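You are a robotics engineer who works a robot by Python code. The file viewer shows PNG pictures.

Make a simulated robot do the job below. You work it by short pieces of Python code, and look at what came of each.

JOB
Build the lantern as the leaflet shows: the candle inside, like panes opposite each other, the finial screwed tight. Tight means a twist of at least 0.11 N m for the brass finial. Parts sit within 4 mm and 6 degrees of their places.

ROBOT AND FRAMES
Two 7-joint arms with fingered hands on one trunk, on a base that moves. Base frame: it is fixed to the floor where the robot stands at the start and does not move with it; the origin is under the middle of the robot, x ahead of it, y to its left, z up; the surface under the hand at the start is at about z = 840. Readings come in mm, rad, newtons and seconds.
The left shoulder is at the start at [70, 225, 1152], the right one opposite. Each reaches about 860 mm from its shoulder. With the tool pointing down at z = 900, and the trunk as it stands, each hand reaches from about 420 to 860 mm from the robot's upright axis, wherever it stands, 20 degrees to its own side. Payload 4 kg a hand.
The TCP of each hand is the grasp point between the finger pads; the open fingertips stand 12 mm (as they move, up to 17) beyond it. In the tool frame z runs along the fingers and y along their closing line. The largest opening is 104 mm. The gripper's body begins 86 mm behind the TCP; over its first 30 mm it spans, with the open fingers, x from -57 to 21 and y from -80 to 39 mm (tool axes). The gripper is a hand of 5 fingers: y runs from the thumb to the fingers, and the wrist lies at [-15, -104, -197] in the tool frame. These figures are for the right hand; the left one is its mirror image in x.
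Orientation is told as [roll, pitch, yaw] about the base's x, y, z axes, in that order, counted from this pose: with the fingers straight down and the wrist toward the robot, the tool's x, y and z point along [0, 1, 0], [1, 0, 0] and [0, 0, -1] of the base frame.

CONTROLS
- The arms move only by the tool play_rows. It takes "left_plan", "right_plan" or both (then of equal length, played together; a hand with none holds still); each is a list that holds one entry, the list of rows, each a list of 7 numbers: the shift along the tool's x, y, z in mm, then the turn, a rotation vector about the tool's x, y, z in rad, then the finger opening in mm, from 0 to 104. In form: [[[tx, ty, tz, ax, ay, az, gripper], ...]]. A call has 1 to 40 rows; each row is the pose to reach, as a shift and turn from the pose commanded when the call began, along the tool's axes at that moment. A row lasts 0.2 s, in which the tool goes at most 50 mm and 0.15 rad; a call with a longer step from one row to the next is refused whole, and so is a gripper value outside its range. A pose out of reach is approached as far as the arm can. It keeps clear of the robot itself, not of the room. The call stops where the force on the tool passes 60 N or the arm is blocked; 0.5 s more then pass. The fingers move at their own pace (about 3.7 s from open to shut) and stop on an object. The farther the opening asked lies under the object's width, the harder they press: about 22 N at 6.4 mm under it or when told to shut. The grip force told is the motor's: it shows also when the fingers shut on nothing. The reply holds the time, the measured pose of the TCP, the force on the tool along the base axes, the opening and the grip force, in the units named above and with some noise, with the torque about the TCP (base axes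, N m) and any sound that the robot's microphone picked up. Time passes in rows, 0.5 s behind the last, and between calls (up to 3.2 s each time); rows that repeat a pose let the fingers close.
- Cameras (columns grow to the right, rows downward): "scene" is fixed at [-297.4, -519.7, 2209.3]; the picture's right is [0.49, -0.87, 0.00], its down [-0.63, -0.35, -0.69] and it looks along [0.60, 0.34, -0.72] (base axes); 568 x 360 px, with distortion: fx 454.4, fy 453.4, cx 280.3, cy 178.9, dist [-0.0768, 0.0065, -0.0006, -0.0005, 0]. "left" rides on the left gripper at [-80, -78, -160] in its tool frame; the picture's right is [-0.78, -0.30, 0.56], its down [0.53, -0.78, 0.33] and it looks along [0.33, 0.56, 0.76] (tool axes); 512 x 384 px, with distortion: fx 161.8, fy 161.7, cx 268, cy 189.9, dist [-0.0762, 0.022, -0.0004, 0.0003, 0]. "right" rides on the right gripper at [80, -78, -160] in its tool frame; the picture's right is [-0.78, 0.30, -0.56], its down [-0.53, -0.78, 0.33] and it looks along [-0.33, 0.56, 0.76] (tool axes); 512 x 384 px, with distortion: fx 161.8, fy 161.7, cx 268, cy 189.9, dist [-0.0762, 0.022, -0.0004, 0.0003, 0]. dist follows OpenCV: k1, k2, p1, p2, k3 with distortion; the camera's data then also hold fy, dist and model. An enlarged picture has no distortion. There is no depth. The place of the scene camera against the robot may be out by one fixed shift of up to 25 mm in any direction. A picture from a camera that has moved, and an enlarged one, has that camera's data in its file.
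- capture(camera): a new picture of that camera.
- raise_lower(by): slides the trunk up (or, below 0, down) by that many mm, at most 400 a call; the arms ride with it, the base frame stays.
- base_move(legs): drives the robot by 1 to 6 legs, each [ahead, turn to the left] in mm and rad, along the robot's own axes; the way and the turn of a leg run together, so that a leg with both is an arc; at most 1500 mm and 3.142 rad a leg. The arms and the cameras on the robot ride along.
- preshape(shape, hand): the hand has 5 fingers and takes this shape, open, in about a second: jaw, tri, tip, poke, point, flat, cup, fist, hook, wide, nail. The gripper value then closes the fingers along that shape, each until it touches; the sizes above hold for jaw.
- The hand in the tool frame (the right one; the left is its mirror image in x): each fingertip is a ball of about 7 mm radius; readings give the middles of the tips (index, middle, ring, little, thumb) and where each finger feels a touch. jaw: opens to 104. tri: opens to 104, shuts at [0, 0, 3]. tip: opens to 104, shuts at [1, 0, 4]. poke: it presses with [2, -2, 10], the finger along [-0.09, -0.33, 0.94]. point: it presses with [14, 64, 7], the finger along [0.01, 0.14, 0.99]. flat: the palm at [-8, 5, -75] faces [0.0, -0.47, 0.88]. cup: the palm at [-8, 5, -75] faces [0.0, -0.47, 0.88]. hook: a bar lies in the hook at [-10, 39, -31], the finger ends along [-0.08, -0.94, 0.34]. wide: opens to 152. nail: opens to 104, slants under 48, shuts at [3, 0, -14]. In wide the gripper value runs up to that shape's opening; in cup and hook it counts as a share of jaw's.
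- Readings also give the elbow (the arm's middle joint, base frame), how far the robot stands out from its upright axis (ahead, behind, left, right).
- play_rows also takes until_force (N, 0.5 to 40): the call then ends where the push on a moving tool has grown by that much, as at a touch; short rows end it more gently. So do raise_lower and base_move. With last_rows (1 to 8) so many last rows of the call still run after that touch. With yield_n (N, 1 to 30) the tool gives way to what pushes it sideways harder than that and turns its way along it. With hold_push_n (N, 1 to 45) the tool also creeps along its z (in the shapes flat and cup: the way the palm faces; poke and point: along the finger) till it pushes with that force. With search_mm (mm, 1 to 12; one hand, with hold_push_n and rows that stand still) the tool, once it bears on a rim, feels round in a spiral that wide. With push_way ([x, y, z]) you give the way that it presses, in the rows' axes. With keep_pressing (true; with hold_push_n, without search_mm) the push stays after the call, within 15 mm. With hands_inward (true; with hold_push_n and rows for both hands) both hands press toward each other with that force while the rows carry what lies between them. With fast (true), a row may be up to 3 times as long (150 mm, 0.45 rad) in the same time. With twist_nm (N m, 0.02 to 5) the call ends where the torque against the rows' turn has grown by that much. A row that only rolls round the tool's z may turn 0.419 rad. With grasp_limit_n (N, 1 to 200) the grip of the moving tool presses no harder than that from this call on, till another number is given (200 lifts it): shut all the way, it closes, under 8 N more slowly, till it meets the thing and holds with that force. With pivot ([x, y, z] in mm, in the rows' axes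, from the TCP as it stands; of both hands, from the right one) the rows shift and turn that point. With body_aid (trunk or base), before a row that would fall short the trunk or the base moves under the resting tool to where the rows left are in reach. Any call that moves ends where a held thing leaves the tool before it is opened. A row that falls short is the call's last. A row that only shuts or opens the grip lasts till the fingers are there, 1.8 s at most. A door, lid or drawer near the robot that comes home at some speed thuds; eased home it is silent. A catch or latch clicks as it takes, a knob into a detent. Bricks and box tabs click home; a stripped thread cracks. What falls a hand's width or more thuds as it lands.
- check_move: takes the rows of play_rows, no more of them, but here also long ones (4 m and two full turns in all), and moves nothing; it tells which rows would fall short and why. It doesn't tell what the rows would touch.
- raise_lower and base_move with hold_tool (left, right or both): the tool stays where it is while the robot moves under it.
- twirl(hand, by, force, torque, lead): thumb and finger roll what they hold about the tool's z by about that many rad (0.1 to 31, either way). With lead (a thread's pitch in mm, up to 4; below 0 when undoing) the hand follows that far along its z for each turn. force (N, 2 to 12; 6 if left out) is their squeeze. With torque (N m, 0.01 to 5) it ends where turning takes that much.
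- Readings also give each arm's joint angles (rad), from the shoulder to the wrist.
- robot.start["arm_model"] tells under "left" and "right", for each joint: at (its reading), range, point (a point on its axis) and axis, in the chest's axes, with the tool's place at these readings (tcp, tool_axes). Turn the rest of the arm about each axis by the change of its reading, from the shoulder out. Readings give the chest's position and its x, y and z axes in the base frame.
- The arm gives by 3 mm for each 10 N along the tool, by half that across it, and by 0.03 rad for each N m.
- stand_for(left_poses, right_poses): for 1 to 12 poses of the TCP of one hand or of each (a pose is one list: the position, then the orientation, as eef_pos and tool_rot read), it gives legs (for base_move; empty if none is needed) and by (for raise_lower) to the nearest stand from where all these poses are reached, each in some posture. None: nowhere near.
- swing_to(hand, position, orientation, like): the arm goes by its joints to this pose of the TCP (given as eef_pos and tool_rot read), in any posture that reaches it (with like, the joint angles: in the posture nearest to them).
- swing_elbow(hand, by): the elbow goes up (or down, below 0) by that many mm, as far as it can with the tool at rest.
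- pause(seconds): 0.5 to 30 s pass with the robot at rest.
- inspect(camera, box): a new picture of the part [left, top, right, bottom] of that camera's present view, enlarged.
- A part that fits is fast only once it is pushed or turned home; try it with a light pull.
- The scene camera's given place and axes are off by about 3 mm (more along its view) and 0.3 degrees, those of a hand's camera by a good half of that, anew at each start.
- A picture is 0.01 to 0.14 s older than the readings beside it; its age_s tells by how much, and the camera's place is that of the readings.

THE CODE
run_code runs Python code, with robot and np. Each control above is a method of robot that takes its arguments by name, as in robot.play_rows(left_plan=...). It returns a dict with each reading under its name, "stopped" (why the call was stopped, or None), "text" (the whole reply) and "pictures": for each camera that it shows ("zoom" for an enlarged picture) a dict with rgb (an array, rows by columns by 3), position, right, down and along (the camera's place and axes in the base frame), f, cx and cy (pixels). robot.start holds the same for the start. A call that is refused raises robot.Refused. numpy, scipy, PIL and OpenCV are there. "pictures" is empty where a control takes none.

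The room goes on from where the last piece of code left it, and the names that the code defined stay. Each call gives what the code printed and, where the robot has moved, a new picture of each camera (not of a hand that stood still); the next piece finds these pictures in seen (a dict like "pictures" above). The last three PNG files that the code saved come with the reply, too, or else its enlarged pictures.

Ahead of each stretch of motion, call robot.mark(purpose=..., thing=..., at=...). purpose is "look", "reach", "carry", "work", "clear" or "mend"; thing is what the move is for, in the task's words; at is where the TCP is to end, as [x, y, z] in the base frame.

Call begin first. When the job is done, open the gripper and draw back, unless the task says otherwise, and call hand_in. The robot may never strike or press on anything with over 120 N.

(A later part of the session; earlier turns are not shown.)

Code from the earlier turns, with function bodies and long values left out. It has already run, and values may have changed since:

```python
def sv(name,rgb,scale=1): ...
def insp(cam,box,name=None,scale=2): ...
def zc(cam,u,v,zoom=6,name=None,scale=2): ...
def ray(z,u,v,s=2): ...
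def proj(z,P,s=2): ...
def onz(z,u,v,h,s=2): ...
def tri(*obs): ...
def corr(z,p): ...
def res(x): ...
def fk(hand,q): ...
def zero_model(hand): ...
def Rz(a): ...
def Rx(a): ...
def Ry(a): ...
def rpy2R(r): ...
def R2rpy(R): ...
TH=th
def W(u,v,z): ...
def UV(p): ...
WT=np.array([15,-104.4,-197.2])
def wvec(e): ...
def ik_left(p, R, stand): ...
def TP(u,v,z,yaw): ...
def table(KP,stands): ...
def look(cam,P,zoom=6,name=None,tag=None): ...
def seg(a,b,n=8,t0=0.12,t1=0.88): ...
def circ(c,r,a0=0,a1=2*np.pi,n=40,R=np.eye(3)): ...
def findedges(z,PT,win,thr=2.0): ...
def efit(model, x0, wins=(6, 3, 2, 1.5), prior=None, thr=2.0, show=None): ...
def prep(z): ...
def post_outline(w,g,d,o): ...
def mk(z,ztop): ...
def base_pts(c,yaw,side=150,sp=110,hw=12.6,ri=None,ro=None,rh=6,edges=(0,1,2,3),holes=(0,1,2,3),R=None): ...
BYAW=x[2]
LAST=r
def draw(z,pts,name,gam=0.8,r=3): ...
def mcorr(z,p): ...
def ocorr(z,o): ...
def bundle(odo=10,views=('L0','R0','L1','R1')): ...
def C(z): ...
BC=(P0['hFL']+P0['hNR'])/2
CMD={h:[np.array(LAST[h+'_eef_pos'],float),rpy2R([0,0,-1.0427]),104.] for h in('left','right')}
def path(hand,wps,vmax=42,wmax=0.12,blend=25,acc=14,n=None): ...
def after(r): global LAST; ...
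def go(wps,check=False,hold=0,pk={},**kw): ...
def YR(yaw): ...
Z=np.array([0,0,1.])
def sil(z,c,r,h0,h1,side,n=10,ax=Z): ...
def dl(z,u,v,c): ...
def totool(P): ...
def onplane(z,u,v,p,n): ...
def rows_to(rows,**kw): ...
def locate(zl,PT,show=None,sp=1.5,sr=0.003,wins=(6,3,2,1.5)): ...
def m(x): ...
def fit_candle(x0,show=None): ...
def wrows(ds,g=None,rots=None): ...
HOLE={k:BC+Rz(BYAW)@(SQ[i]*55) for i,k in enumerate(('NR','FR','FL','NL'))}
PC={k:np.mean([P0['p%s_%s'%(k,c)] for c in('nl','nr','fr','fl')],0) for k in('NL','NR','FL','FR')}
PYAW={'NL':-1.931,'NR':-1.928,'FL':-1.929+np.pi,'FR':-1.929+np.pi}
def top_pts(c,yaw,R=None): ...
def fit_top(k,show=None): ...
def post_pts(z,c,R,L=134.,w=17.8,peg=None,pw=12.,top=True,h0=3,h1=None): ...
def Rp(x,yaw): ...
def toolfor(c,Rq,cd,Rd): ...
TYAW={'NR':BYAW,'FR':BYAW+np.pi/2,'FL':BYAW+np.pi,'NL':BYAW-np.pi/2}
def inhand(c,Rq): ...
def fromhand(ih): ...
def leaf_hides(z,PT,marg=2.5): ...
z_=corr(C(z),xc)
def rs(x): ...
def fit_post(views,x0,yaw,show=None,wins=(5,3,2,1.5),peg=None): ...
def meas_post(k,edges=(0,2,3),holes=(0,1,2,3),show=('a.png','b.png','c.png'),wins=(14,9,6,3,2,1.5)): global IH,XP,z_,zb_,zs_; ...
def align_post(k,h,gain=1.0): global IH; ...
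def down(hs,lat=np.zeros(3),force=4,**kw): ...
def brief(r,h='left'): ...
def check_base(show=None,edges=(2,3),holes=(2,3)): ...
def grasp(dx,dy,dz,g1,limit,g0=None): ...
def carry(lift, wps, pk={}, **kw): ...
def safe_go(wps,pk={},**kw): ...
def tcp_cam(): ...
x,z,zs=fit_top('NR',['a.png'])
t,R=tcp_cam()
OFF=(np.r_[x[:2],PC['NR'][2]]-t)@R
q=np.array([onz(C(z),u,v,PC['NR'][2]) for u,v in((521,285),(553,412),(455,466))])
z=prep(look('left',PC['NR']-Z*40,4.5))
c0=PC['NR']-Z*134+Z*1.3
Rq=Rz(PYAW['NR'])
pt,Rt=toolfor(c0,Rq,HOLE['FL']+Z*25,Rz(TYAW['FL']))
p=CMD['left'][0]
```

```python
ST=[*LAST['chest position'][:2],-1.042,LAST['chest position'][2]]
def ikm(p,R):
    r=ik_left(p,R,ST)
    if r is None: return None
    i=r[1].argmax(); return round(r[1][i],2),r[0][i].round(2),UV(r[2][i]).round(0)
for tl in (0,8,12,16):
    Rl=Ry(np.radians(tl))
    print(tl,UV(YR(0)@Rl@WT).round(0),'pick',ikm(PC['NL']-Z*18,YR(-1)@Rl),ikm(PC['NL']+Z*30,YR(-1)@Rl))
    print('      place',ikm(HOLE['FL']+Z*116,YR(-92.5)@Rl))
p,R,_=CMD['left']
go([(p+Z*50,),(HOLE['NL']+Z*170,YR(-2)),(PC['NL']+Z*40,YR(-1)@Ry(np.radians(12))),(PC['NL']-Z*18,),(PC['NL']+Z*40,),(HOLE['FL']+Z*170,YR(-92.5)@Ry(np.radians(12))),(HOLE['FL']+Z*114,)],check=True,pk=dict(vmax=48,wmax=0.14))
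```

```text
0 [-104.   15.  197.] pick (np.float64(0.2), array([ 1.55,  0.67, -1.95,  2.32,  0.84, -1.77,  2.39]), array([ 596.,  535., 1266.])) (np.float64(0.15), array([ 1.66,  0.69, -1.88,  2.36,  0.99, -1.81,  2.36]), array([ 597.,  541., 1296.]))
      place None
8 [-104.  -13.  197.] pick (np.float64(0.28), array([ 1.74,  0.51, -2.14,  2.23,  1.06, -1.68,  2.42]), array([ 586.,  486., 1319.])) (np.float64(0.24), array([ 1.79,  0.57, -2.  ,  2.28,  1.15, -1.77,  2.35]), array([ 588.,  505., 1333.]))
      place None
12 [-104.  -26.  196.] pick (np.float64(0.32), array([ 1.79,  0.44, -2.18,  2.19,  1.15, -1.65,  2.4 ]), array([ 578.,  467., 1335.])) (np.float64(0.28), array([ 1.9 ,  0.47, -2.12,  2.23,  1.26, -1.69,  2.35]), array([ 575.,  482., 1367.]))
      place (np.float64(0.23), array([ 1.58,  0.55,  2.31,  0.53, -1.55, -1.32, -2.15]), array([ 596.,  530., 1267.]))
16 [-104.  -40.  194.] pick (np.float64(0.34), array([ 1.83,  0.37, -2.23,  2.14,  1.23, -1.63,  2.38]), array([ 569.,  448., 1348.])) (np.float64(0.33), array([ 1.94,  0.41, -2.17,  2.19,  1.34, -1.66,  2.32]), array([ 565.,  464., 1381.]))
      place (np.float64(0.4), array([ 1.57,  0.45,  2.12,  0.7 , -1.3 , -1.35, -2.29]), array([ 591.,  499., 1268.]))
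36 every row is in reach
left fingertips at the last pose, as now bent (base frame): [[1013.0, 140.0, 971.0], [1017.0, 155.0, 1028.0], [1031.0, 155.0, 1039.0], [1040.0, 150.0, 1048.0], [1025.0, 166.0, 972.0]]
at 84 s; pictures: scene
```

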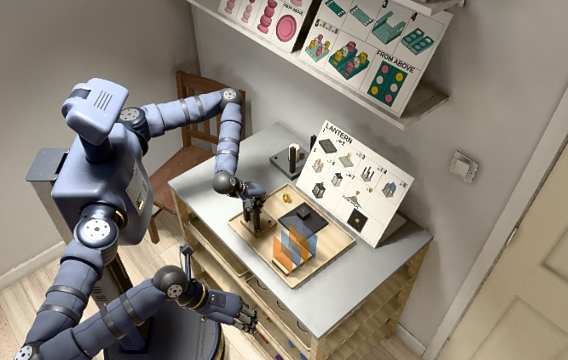

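```python
pt,Rt=toolfor(c0,Rq,HOLE['NL']+Z*25,Rz(TYAW['NL'])); print(UV(pt),np.degrees(R2rpy(Rz(-TH)@Rt)))
robot.mark(purpose="carry",thing="post",at=(pt-Z*25).tolist())
p=CMD['left'][0]
r=carry((3,9,17),[(p+Z*48,),(W(565,258,1033),),(pt+W(0,0,26),Rt),(pt,)],pk=dict(blend=28,vmax=36,acc=9))
ih=meas_post('NL',edges=(0,2,3),holes=())
```

```text
[ 797.761  488.27  1004.581] [ 0.    0.   -2.59]
t 87.7 stop - | uvz [ 797.5  488.8 1002.3] cmd [ 797.8  488.3 1004.6] rpy [ 0.11 -0.11 -2.67] F [-0.7, 0.6, -0.7] T [-0.01, 0.02, -0.01] gap 13.5 grip 7.8
   q [1.628, 1.398, -1.883, 1.763, 0.89, -1.044, 1.274] elb [ 533.  763. 1280.] tips [[-0.9, 12.7, 4.6], [8.8, -2.2, -58.2], [0.1, -16.1, 2.7]]
   + left_touch [[-1.5, 8.6, 3.6], None, None, None, [-0.7, -9.7, 3.0]]
cam corr [ 1.17  0.33 -0.52  0.59 -1.4  -0.84] (0.08730468250606065, 71)
shoulder [-0.52  1.73 24.56] tip [-0.43  1.83  8.56] rot deg [ 0.4  -0.28 -3.38] (0.20163967853626255, 197)
in-hand change [ 1.7  -0.59  0.44] [-0.27  0.41  3.38]
at 88 s; pictures: scene, left, a.png, b.png, c.png
```

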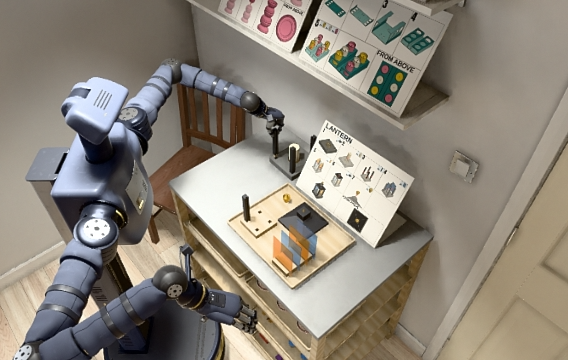

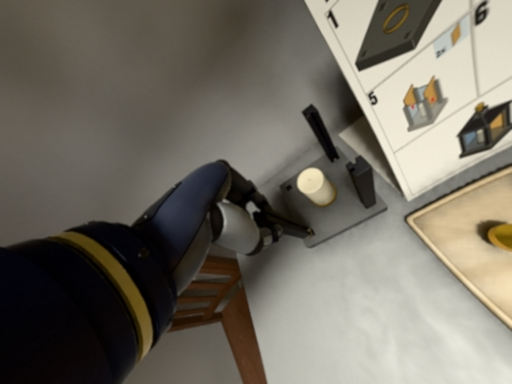

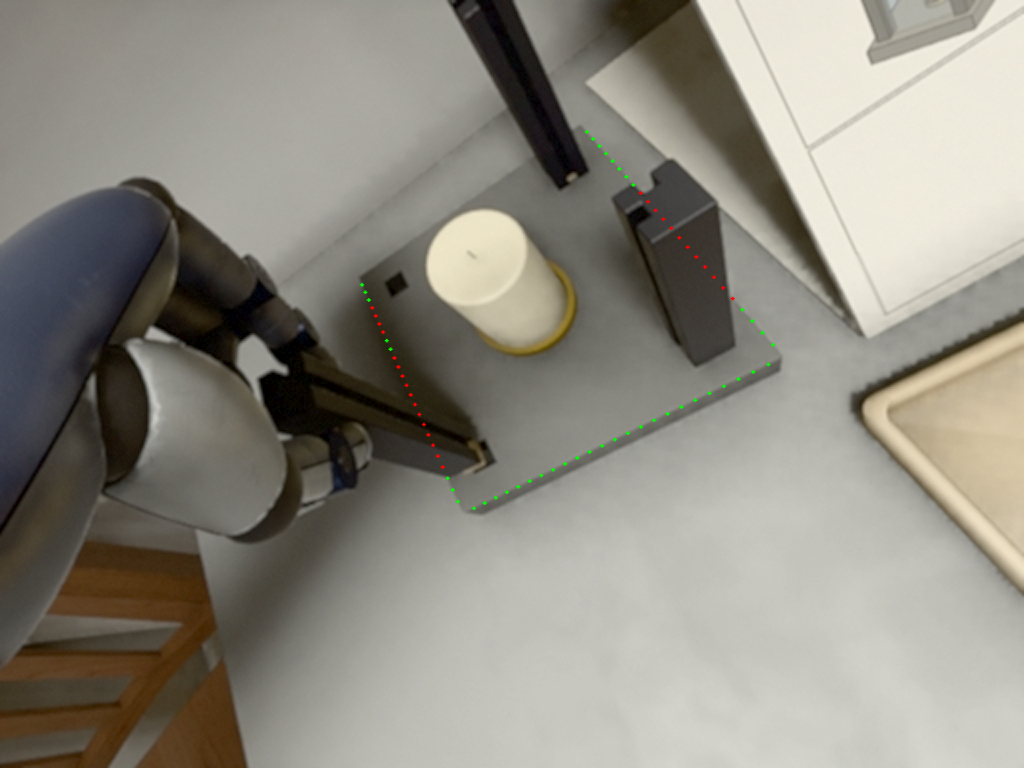

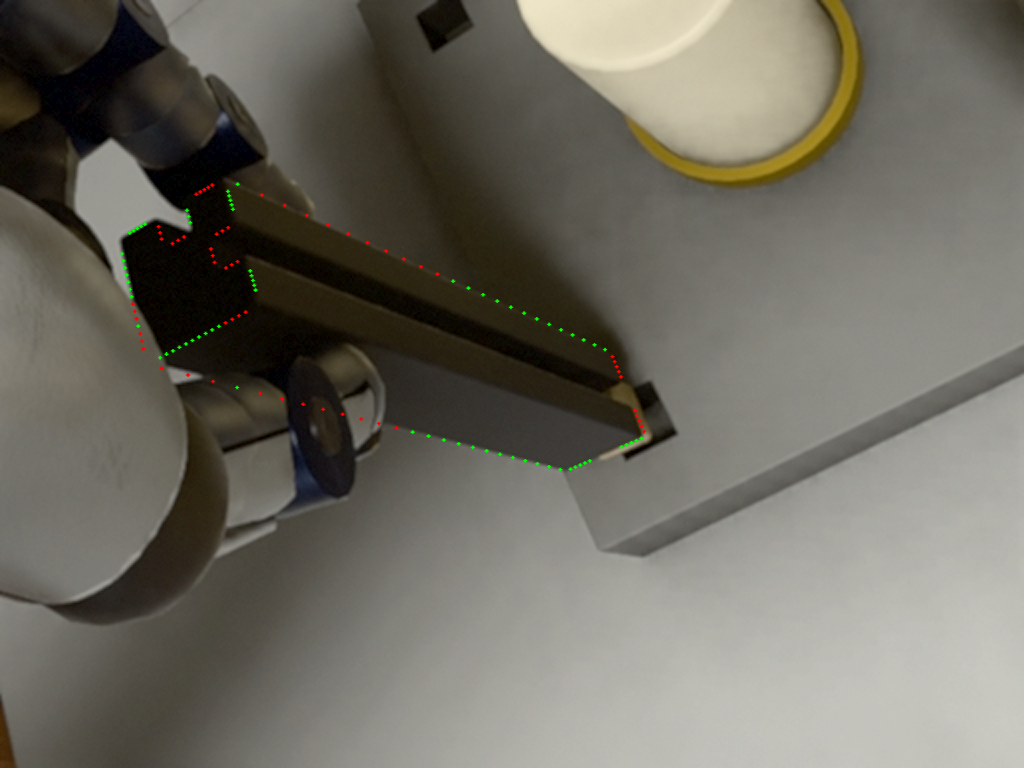

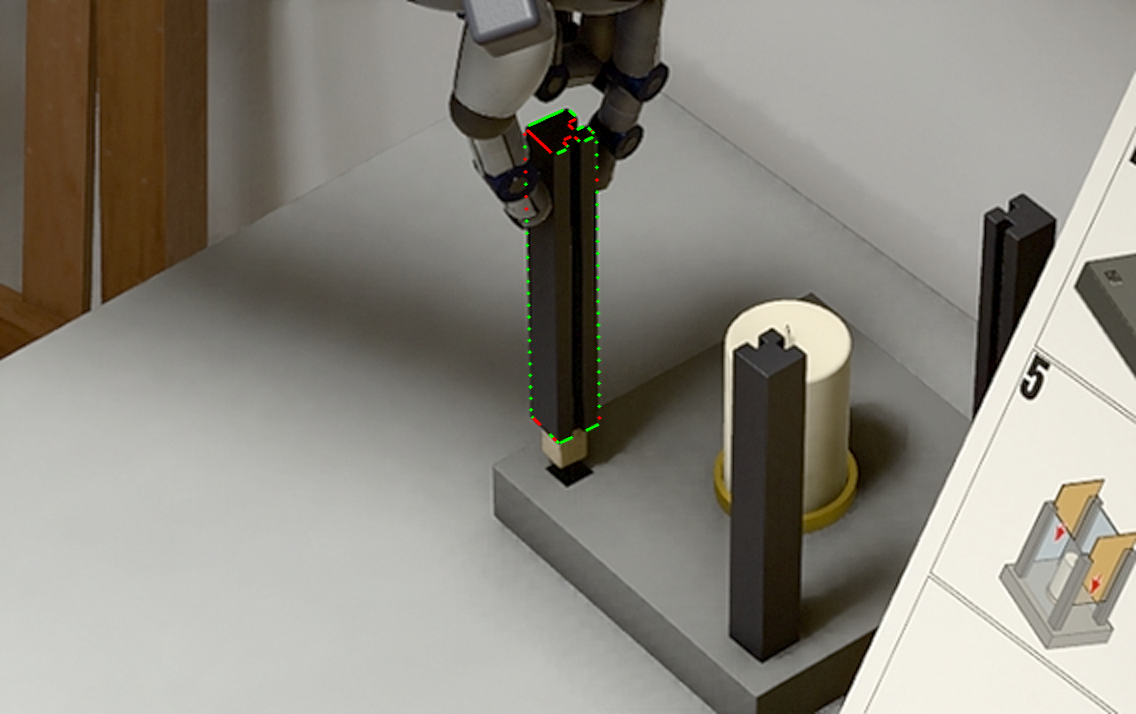

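```python
r=align_post('NL',19); ih=meas_post('NL',edges=(0,1,2,3),holes=(2,),show=(None,'b.png','c.png'))
draw(z_,np.vstack([base_pts(BC,BYAW,edges=(),holes=(3,))]),'a.png',0.6,1)
```

```text
t 89.0 stop - | uvz [799.3 488.9 996.3] cmd [799.  487.4 999. ] rpy [-0.52  0.4   0.6 ] F [-0.1, -0.4, 0.0] T [-0.03, 0.0, 0.01] gap 13.5 grip 7.6
   q [1.681, 1.372, -1.958, 1.745, 0.897, -1.052, 1.346] elb [ 536.  755. 1280.] tips [[-0.9, 12.7, 4.6], [8.8, -2.2, -58.2], [0.1, -16.1, 2.7]]
   + left_touch [[-0.6, 8.1, 3.4], None, None, None, [-0.8, -9.5, 3.0]]
cam corr [ 0.56  0.13 -1.76  0.91  1.24 -1.27] (0.09423686878171116, 109)
shoulder [ 0.26 -0.43 18.62] tip [ 0.14 -0.51  2.62] rot deg [-0.3   0.44 -0.52] (0.17074367696378712, 196)
in-hand change [-0.43  0.26  0.38] [ 0.45 -0.29  0.52]
at 89 s; pictures: scene, left, b.png, c.png, a.png
```

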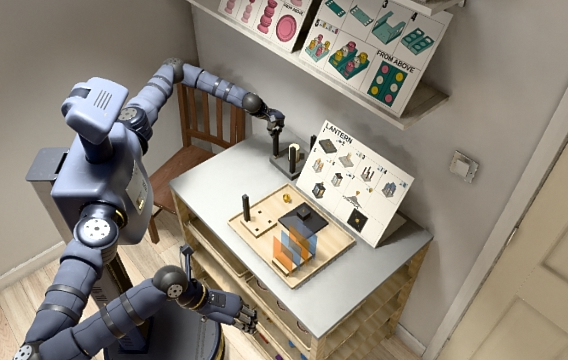

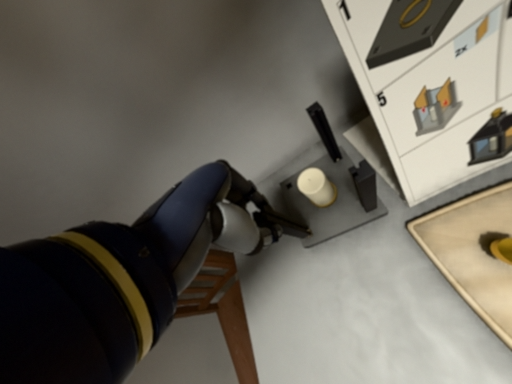

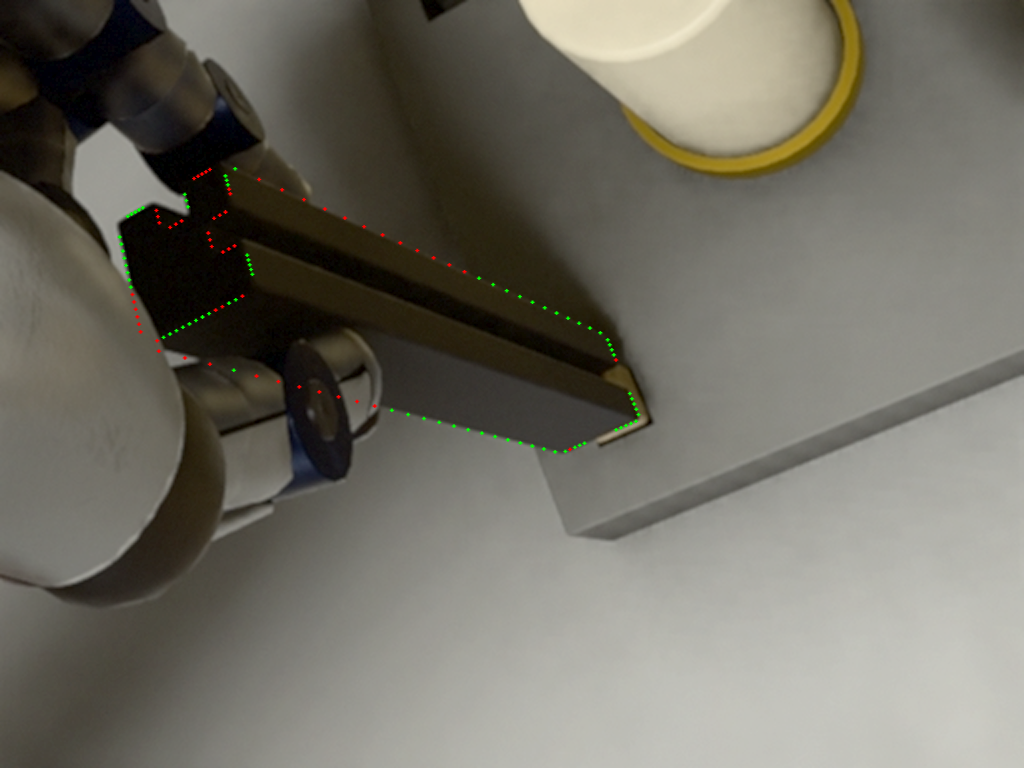

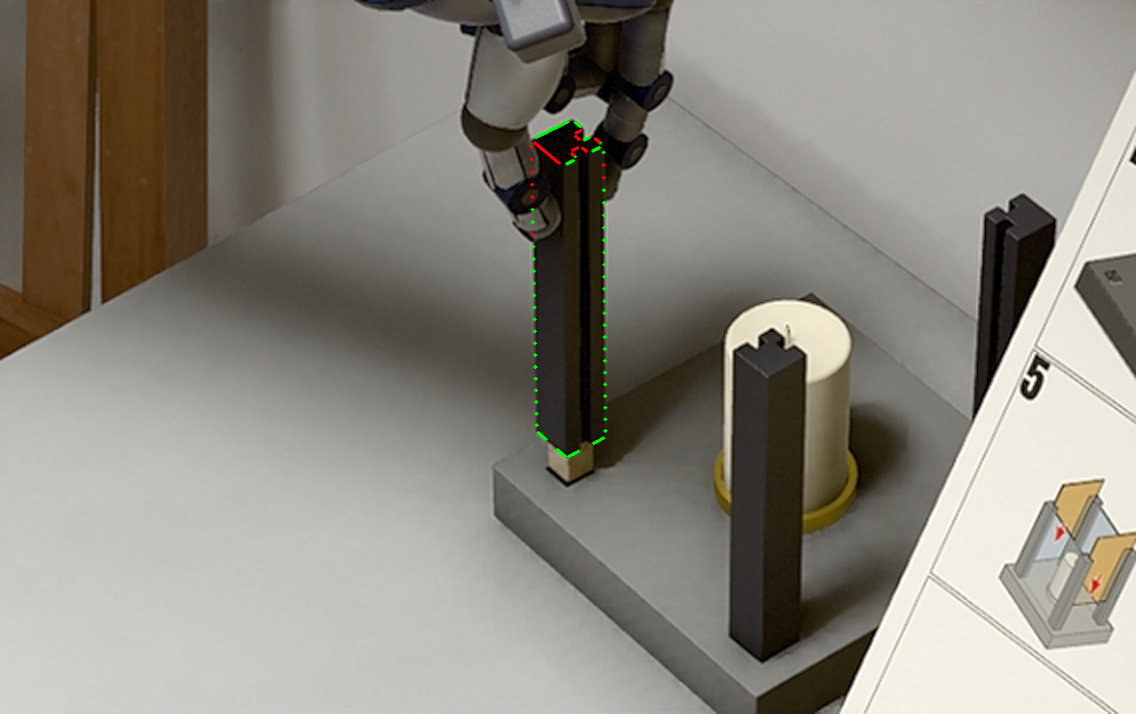

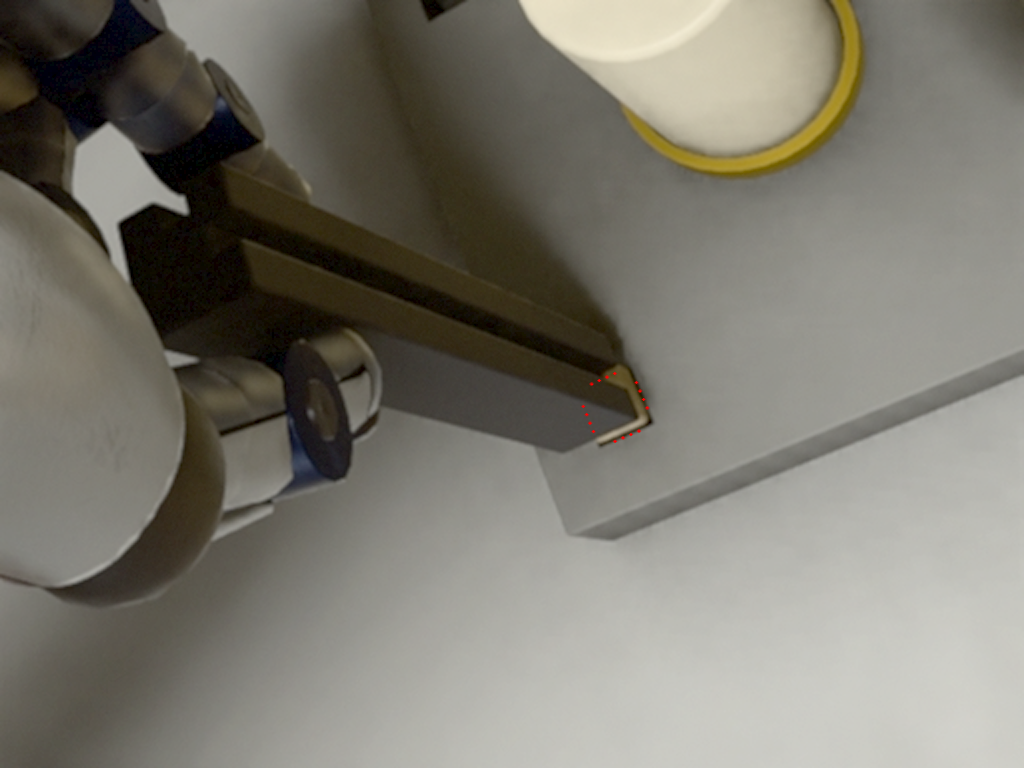

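```python
r=down([0.7,2,4,6,9,12,15,18,20,22],W(-0.1,0.35,0),3.5)
ih=meas_post('NL',edges=(0,1,2,3),holes=(2,),show=(None,'b.png','c.png'))
```

```text
t 91.7 stop stopped in row 10 (left hand): the force on the tool changed by as much as was asked; the  | uvz [798.4 488.3 980. ] cmd [798.9 487.8 977. ] rpy [-0.52  0.4   0.6 ] F [-0.3, 0.0, 0.8] T [-0.05, 0.0, -0.02] gap 13.5 grip 7.1
   q [1.639, 1.36, -1.965, 1.73, 0.867, -1.016, 1.381] elb [ 536.  753. 1276.] tips [[-1.1, 11.6, 3.7], [8.8, -2.2, -58.2], [0.1, -16.1, 2.7]]
   + left_touch [[-0.6, 8.1, 4.0], None, None, None, [0.2, -10.2, 3.5]]
went down 16.3
cam corr [ 0.94 -0.22 -1.98  0.54  0.81 -1.41] (0.09808283995187941, 102)
shoulder [-0.4  -0.13  1.99] tip [ -0.57  -0.19 -14.01] rot deg [-0.23  0.6  -0.21] (0.1878446033454737, 200)
in-hand change [-0.49 -0.32 -2.02] [ 0.6  -0.22  0.21]
at 92 s; pictures: scene, left, b.png, c.png
```

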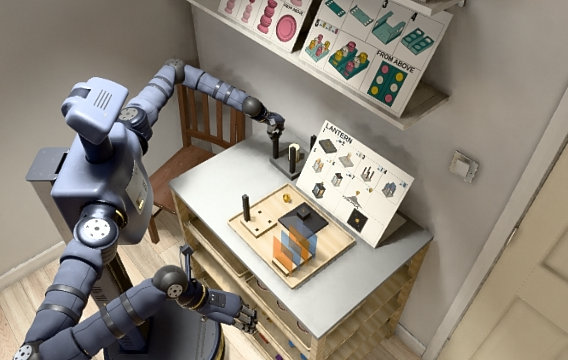

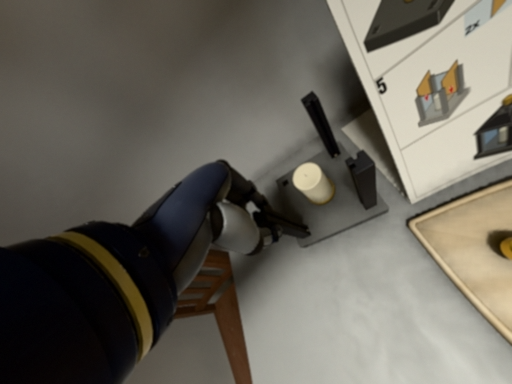

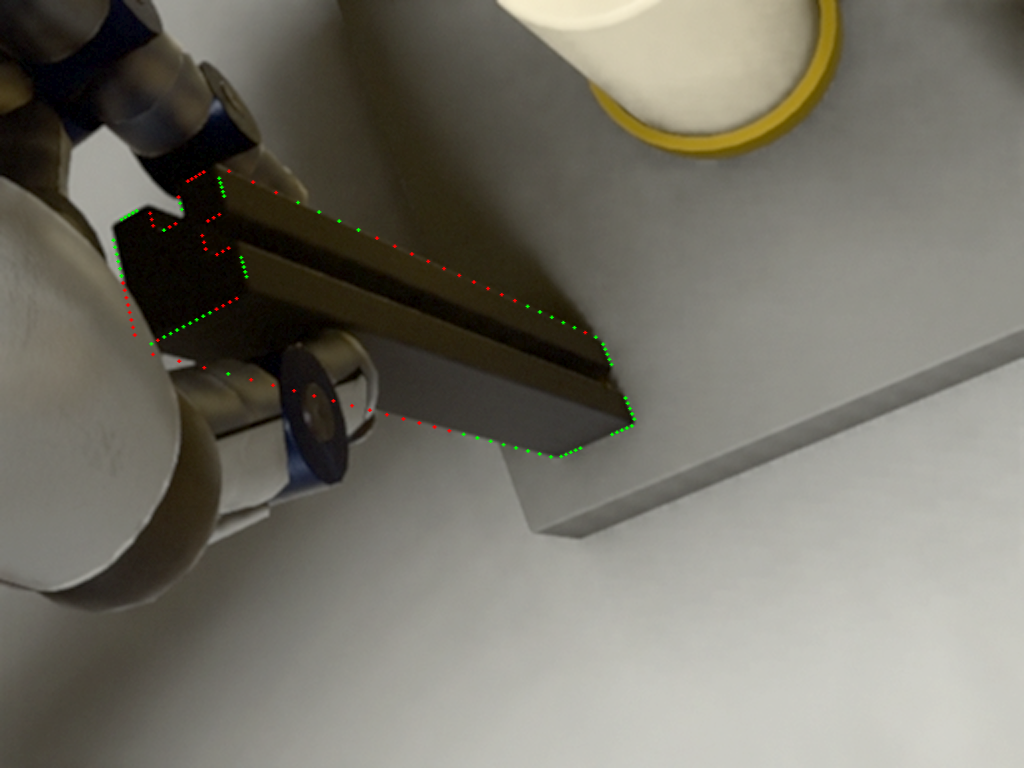

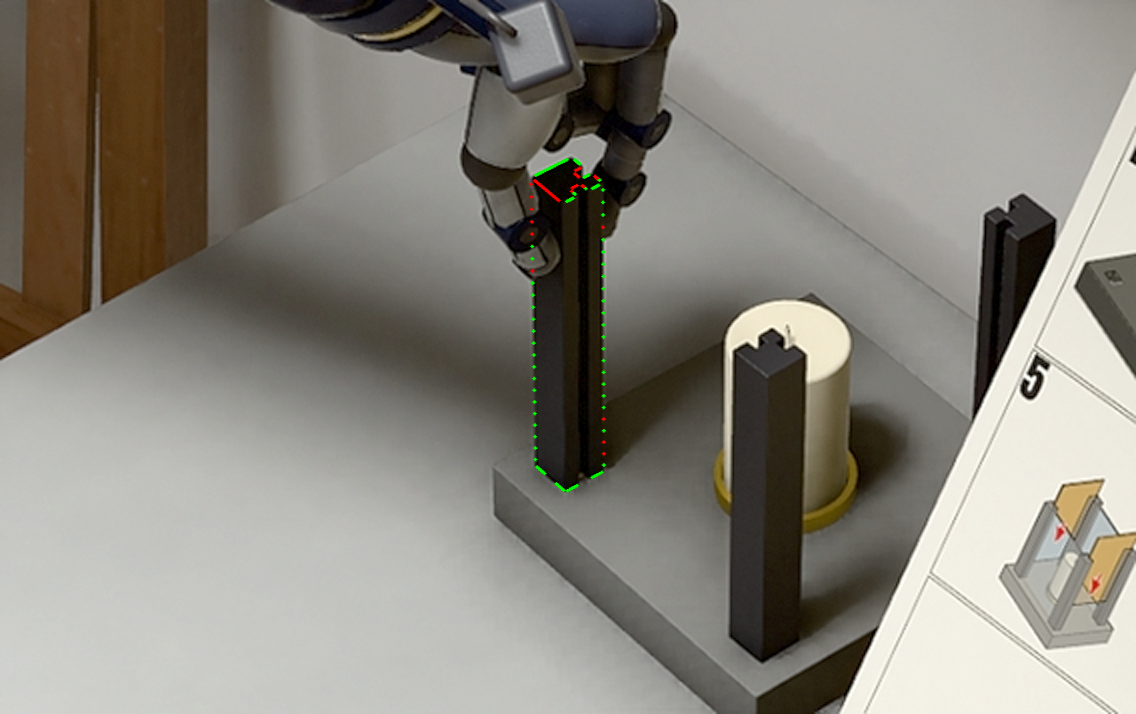

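```python
robot.mark(purpose="work",thing="post",at=(CMD['left'][0]-Z*1).tolist())
r=rows_to(wrows([-Z*1.5,-Z*3]))
p,R,_=CMD['left']
robot.mark(purpose="clear",thing="post",at=(p+Z*60).tolist())
r=rows_to([[0,0,0,0,0,0,34]])
robot.mark(purpose="reach",thing="post",at=(PC['NL']-Z*18).tolist())
RL=YR(-1.0)@Ry(np.radians(14)); off=-RL@[0,0,3.5]*[1,1,0]
r=safe_go([(p+Z*65,None,34),(PC['NL']+W(15,8,50),RL),(PC['NL']+off+Z*16,)],pk=dict(blend=25,acc=11))
x,z,zs=fit_top('NL',['a.png']); t,R=tcp_cam(); print(UV(np.r_[x[:2],PC['NL'][2]]-t-R@[0,0,3.5]))
check_base(['c.png'],holes=())
```

```text
t 92.5 stop - | uvz [799.6 487.4 979.6] cmd [798.9 487.8 977. ] rpy [-0.57  0.11  0.54] F [-0.7, 0.9, 5.6] T [0.0, -0.01, -0.01] gap 13.5 grip 7.0
   q [1.634, 1.36, -1.963, 1.73, 0.862, -1.012, 1.388] elb [ 541.  751. 1275.] tips [[-1.1, 11.6, 3.7], [8.8, -2.2, -58.2], [0.6, -15.5, 3.2]]
   + left_touch [[-0.6, 8.3, 4.2], None, None, None, [-0.8, -9.7, 2.9]]
t 95.0 stop - | uvz [800.2 487.3 980. ] cmd [798.9 487.8 977. ] rpy [-0.52  0.46  0.6 ] F [-0.5, -0.1, 1.4] T [-0.04, -0.01, 0.02] gap 34.0 grip 0.2
   q [1.635, 1.358, -1.962, 1.73, 0.867, -1.018, 1.381] elb [ 537.  753. 1275.] tips [[-0.1, 23.9, 3.3], [9.4, -3.7, -48.0], [0.2, -25.3, 2.8]]
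   + left_mean force [-0.21, -0.13, 0.32]
t 98.4 stop - | uvz [ 494.4  301.3 1012.5] cmd [ 496.   301.  1012.5] rpy [13.81 -0.06 -1.  ] F [0.7, -0.4, 0.1] T [-0.02, 0.02, -0.05] gap 34.4 grip 0.0
   q [1.803, 0.476, -2.075, 2.203, 1.213, -1.751, 2.327] elb [ 581.  479. 1339.] tips [[-0.1, 23.9, 3.3], [8.1, -3.6, -47.0], [0.2, -25.3, 2.8]]
seen minus map (uv) [0.416 1.687 0.   ] 0.2595176634033602 (0.12649603932759015, 53)
[  2.363   0.884 -12.686]
base shift [-0.4   0.09  0.  ] 0.08 (0.06163797330498042, 47)
at 98 s; pictures: scene, left, a.png, c.png
```

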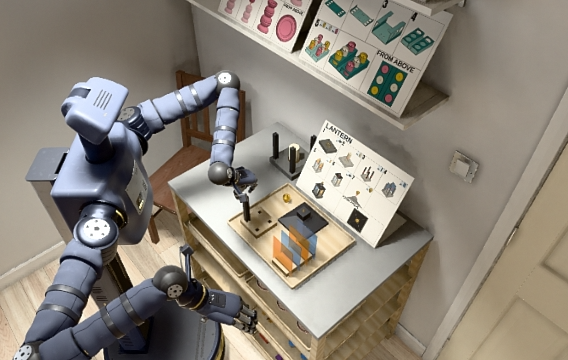

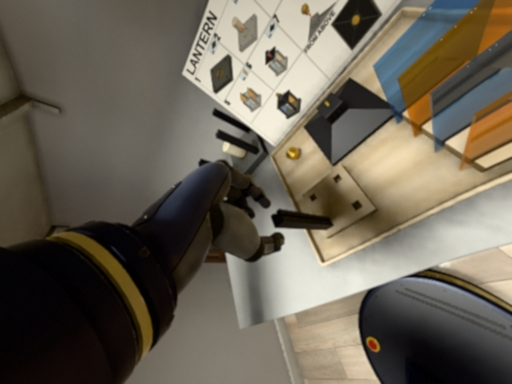

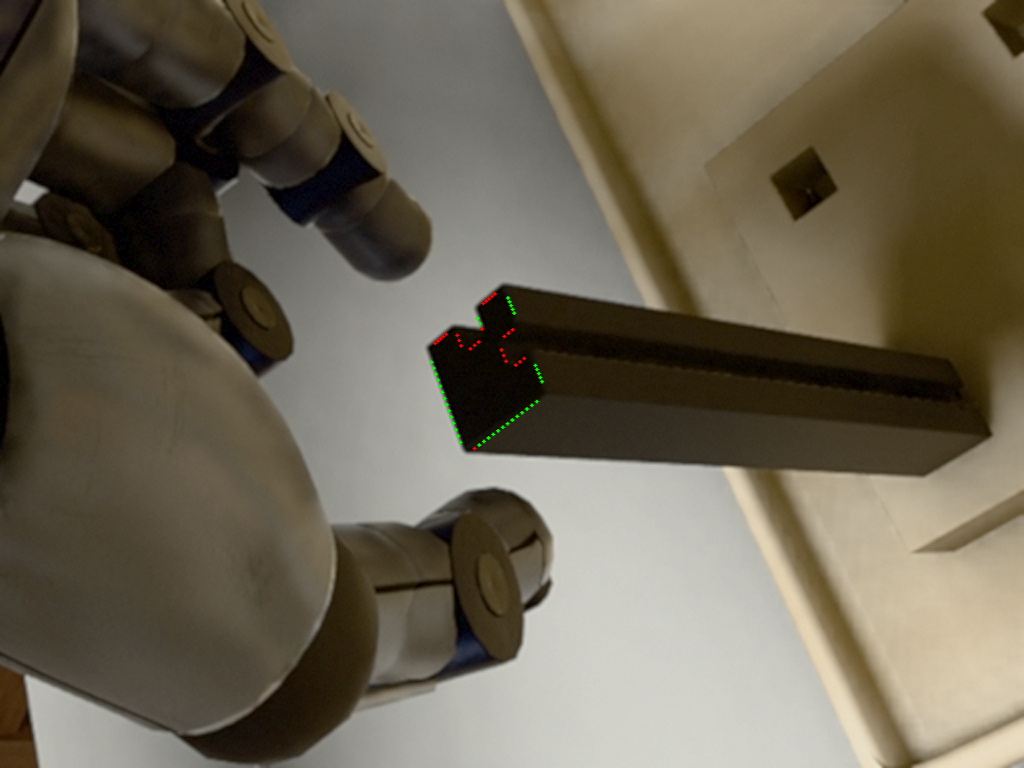

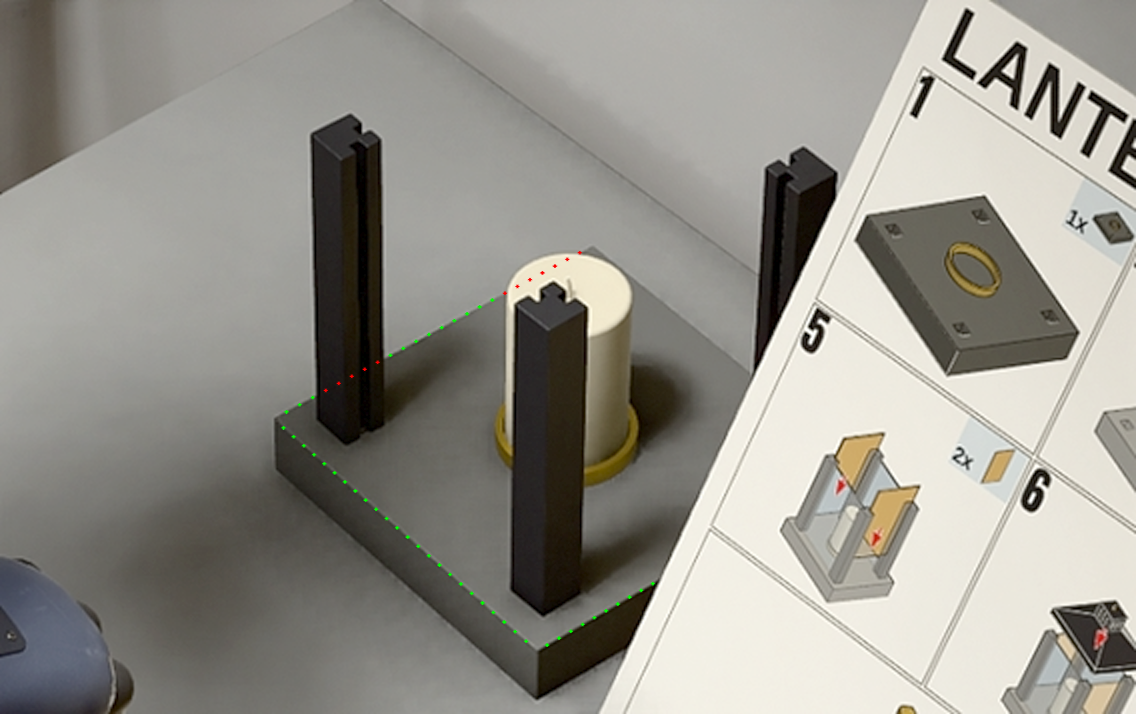

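```python
d=W(1.0,0.4,-33)@CMD['left'][1]
r=grasp(*d,0,7.5,g0=28)
z=prep(look('left',PC['NL']-Z*40,4.5)); draw(C(z),None,'a.png',0.6)
```

```text
t 100.9 stop - | uvz [497.  302.2 977.8] cmd [497.  301.4 979.5] rpy [13.58  0.   -1.12] F [-0.2, -0.3, 0.1] T [-0.01, 0.01, 0.0] gap 14.3 grip 7.3
   q [1.731, 0.463, -2.119, 2.166, 1.133, -1.723, 2.349] elb [ 583.  473. 1318.] tips [[-0.2, 12.0, 4.0], [8.2, -3.0, -52.1], [0.1, -15.9, 3.0]]
   + left_mean force [0.04, 0.07, 0.32]
   + left_touch [[0.4, 7.6, 3.5], None, None, None, [0.7, -10.0, 3.3]]
at 101 s; pictures: scene, left, a.png
```

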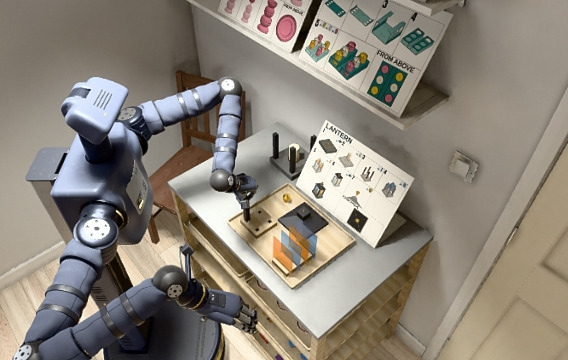

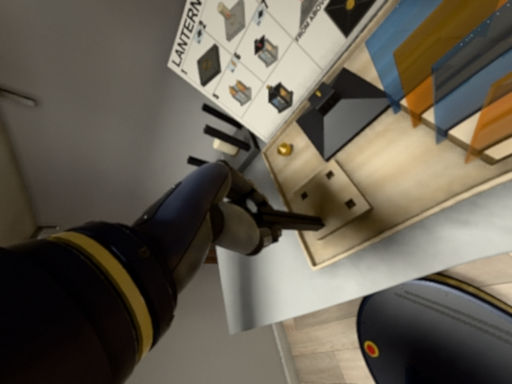

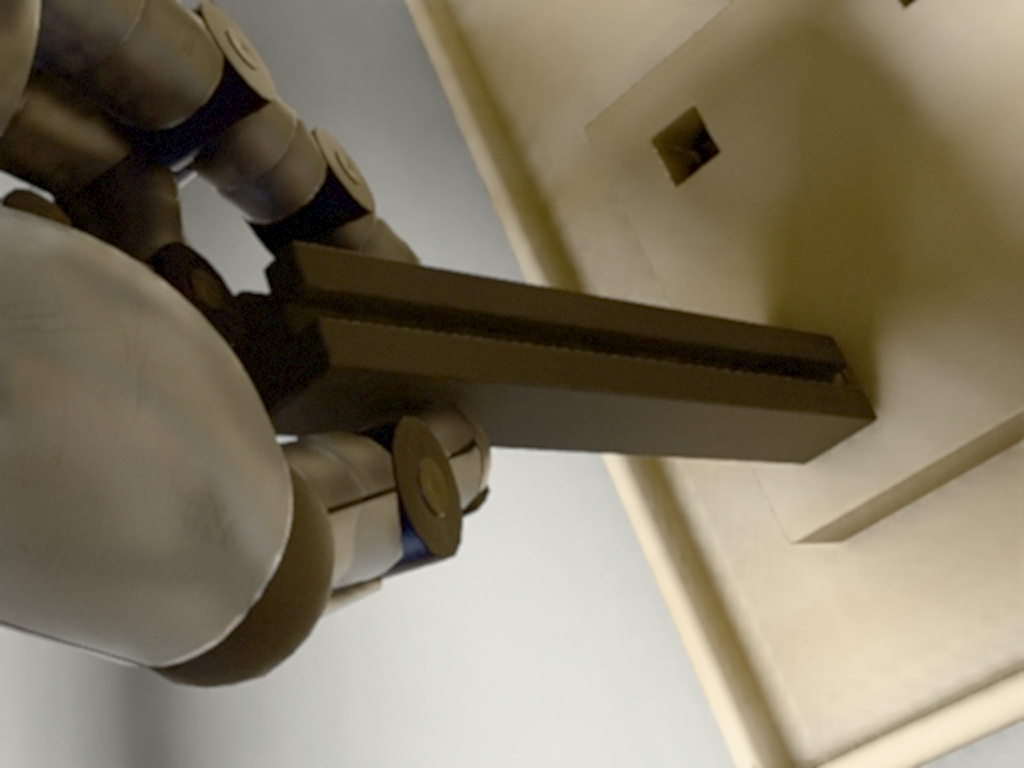

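```python
c0=PC['NL']-Z*134+W(0.8,0,1.3); Rq=Rz(PYAW['NL']); IH=inhand(c0,Rq)
pt,Rt=toolfor(c0,Rq,HOLE['FL']+Z*25,Rz(TYAW['FL'])); print(UV(pt),np.degrees(R2rpy(Rz(-TH)@Rt)))
robot.mark(purpose="carry",thing="post",at=(pt-Z*25).tolist())
p=CMD['left'][0]; lean=Ry(np.radians(14))
r=carry((3,9,17),[(p+Z*50,),(W(745,536,1035),YR(-68)@lean),(W(835,536,1035),YR(-84)@lean),(pt+W(0,1,26),Rt),(pt,)],pk=dict(blend=28,vmax=36,acc=9))
ih=meas_post('FL',edges=(1,2,3),holes=())
```

```text
[ 907.363  484.033 1003.318] [ 14.      0.    -92.523]
t 105.9 stop - | uvz [ 906.2  482.5 1003.4] cmd [ 907.4  484.  1003.3] rpy [ 14.32  -0.06 -92.33] F [-0.5, 0.6, -0.6] T [-0.02, -0.01, -0.03] gap 14.3 grip 7.5
   q [1.499, 1.052, -1.824, 0.677, 2.464, -1.037, -1.653] elb [ 581.  660. 1262.] tips [[-0.2, 12.0, 4.0], [8.0, -1.6, -58.7], [0.1, -15.9, 3.0]]
   + left_touch [[0.5, 7.3, 3.9], None, None, None, [-0.3, -9.8, 2.8]]
cam corr [ 0.65 -0.92 -1.79 -0.01 -0.4  -0.74] (0.13458236482572392, 96)
shoulder [-0.4   2.32 24.46] tip [-0.28  2.51  8.46] rot deg [ 0.7  -0.41  0.31] (0.2234079916262153, 204)
in-hand change [-0.62 -2.3   0.41] [ 0.77  0.38 -0.13]
at 106 s; pictures: scene, left, a.png, b.png, c.png
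```

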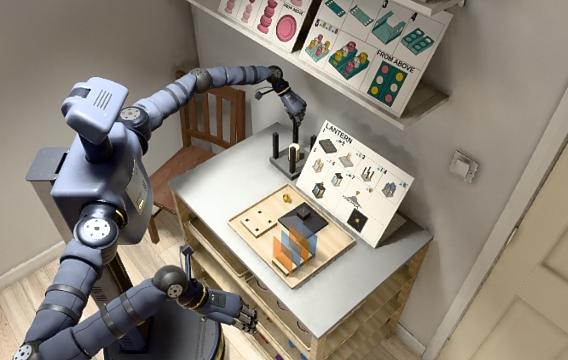

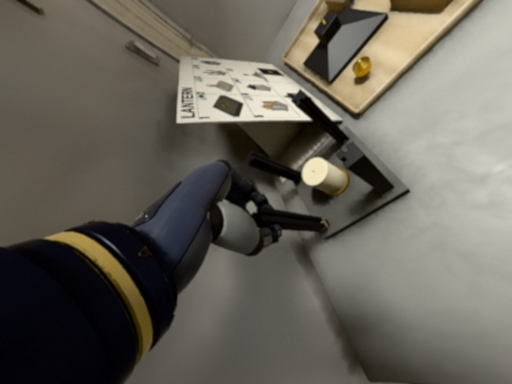

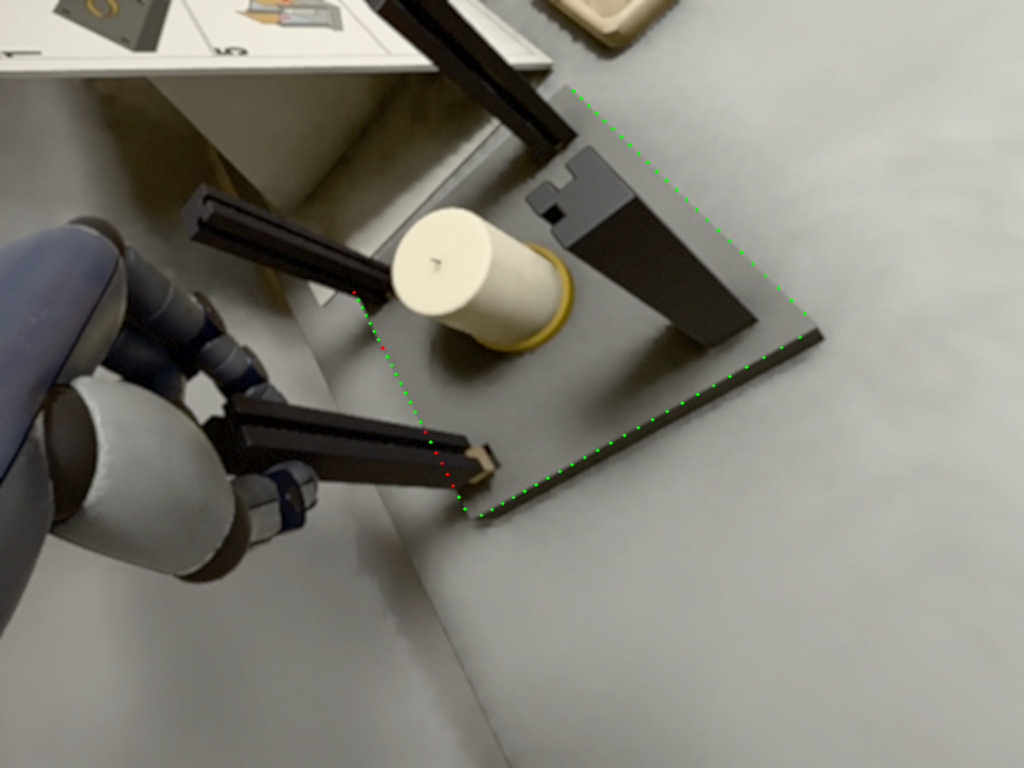

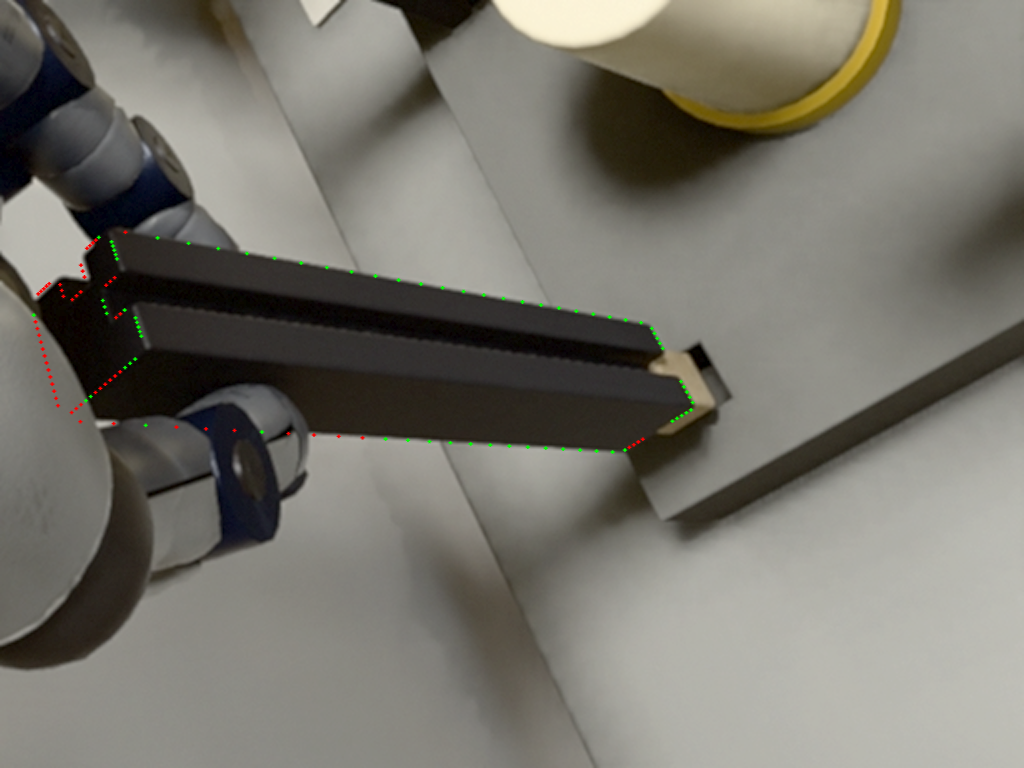

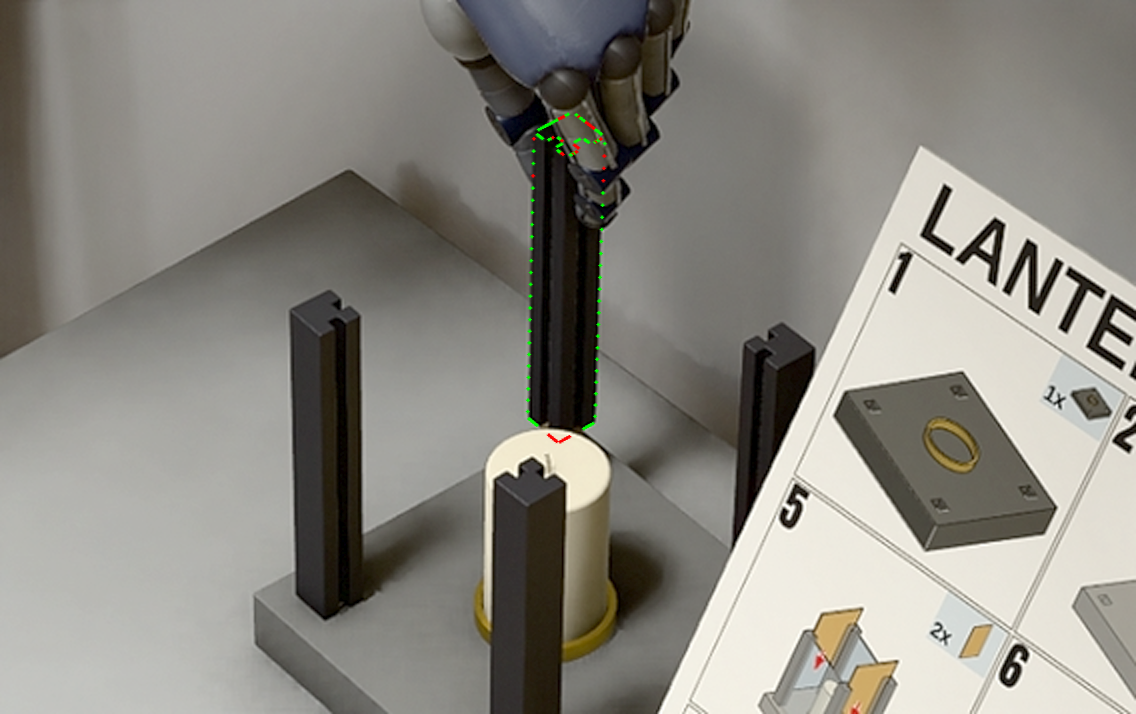

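```python
r=align_post('FL',19); ih=meas_post('FL',edges=(1,2,3),holes=(),show=(None,'b.png','c.png'),wins=(9,6,3,2,1.5))
draw(z_,np.vstack([base_pts(BC,BYAW,edges=(),holes=(2,))]),'a.png',0.6,1)
```

```text
t 107.0 stop - | uvz [909.2 484.3 996.9] cmd [908.6 483.1 997.9] rpy [ 13.75  -0.74 -92.85] F [1.2, -0.4, -0.3] T [0.03, 0.03, -0.02] gap 14.3 grip 7.6
   q [1.429, 1.031, -1.71, 0.618, 2.423, -1.077, -1.672] elb [ 583.  657. 1252.] tips [[-0.2, 12.0, 4.0], [8.0, -1.6, -58.7], [0.1, -15.9, 3.0]]
   + left_touch [[-1.1, 8.3, 3.3], None, None, None, [-0.6, -10.1, 2.7]]
cam corr [ 1.32  1.18 -1.51  2.02 -1.39 -1.12] (0.16689561955359059, 95)
shoulder [ 0.11  1.77 18.72] tip [0.07 1.8  2.72] rot deg [0.12 0.13 0.41] (0.26589401465252277, 208)
in-hand change [-0.04 -1.78  0.26] [ 0.2  -0.13 -0.37]
at 107 s; pictures: scene, left, b.png, c.png, a.png
```

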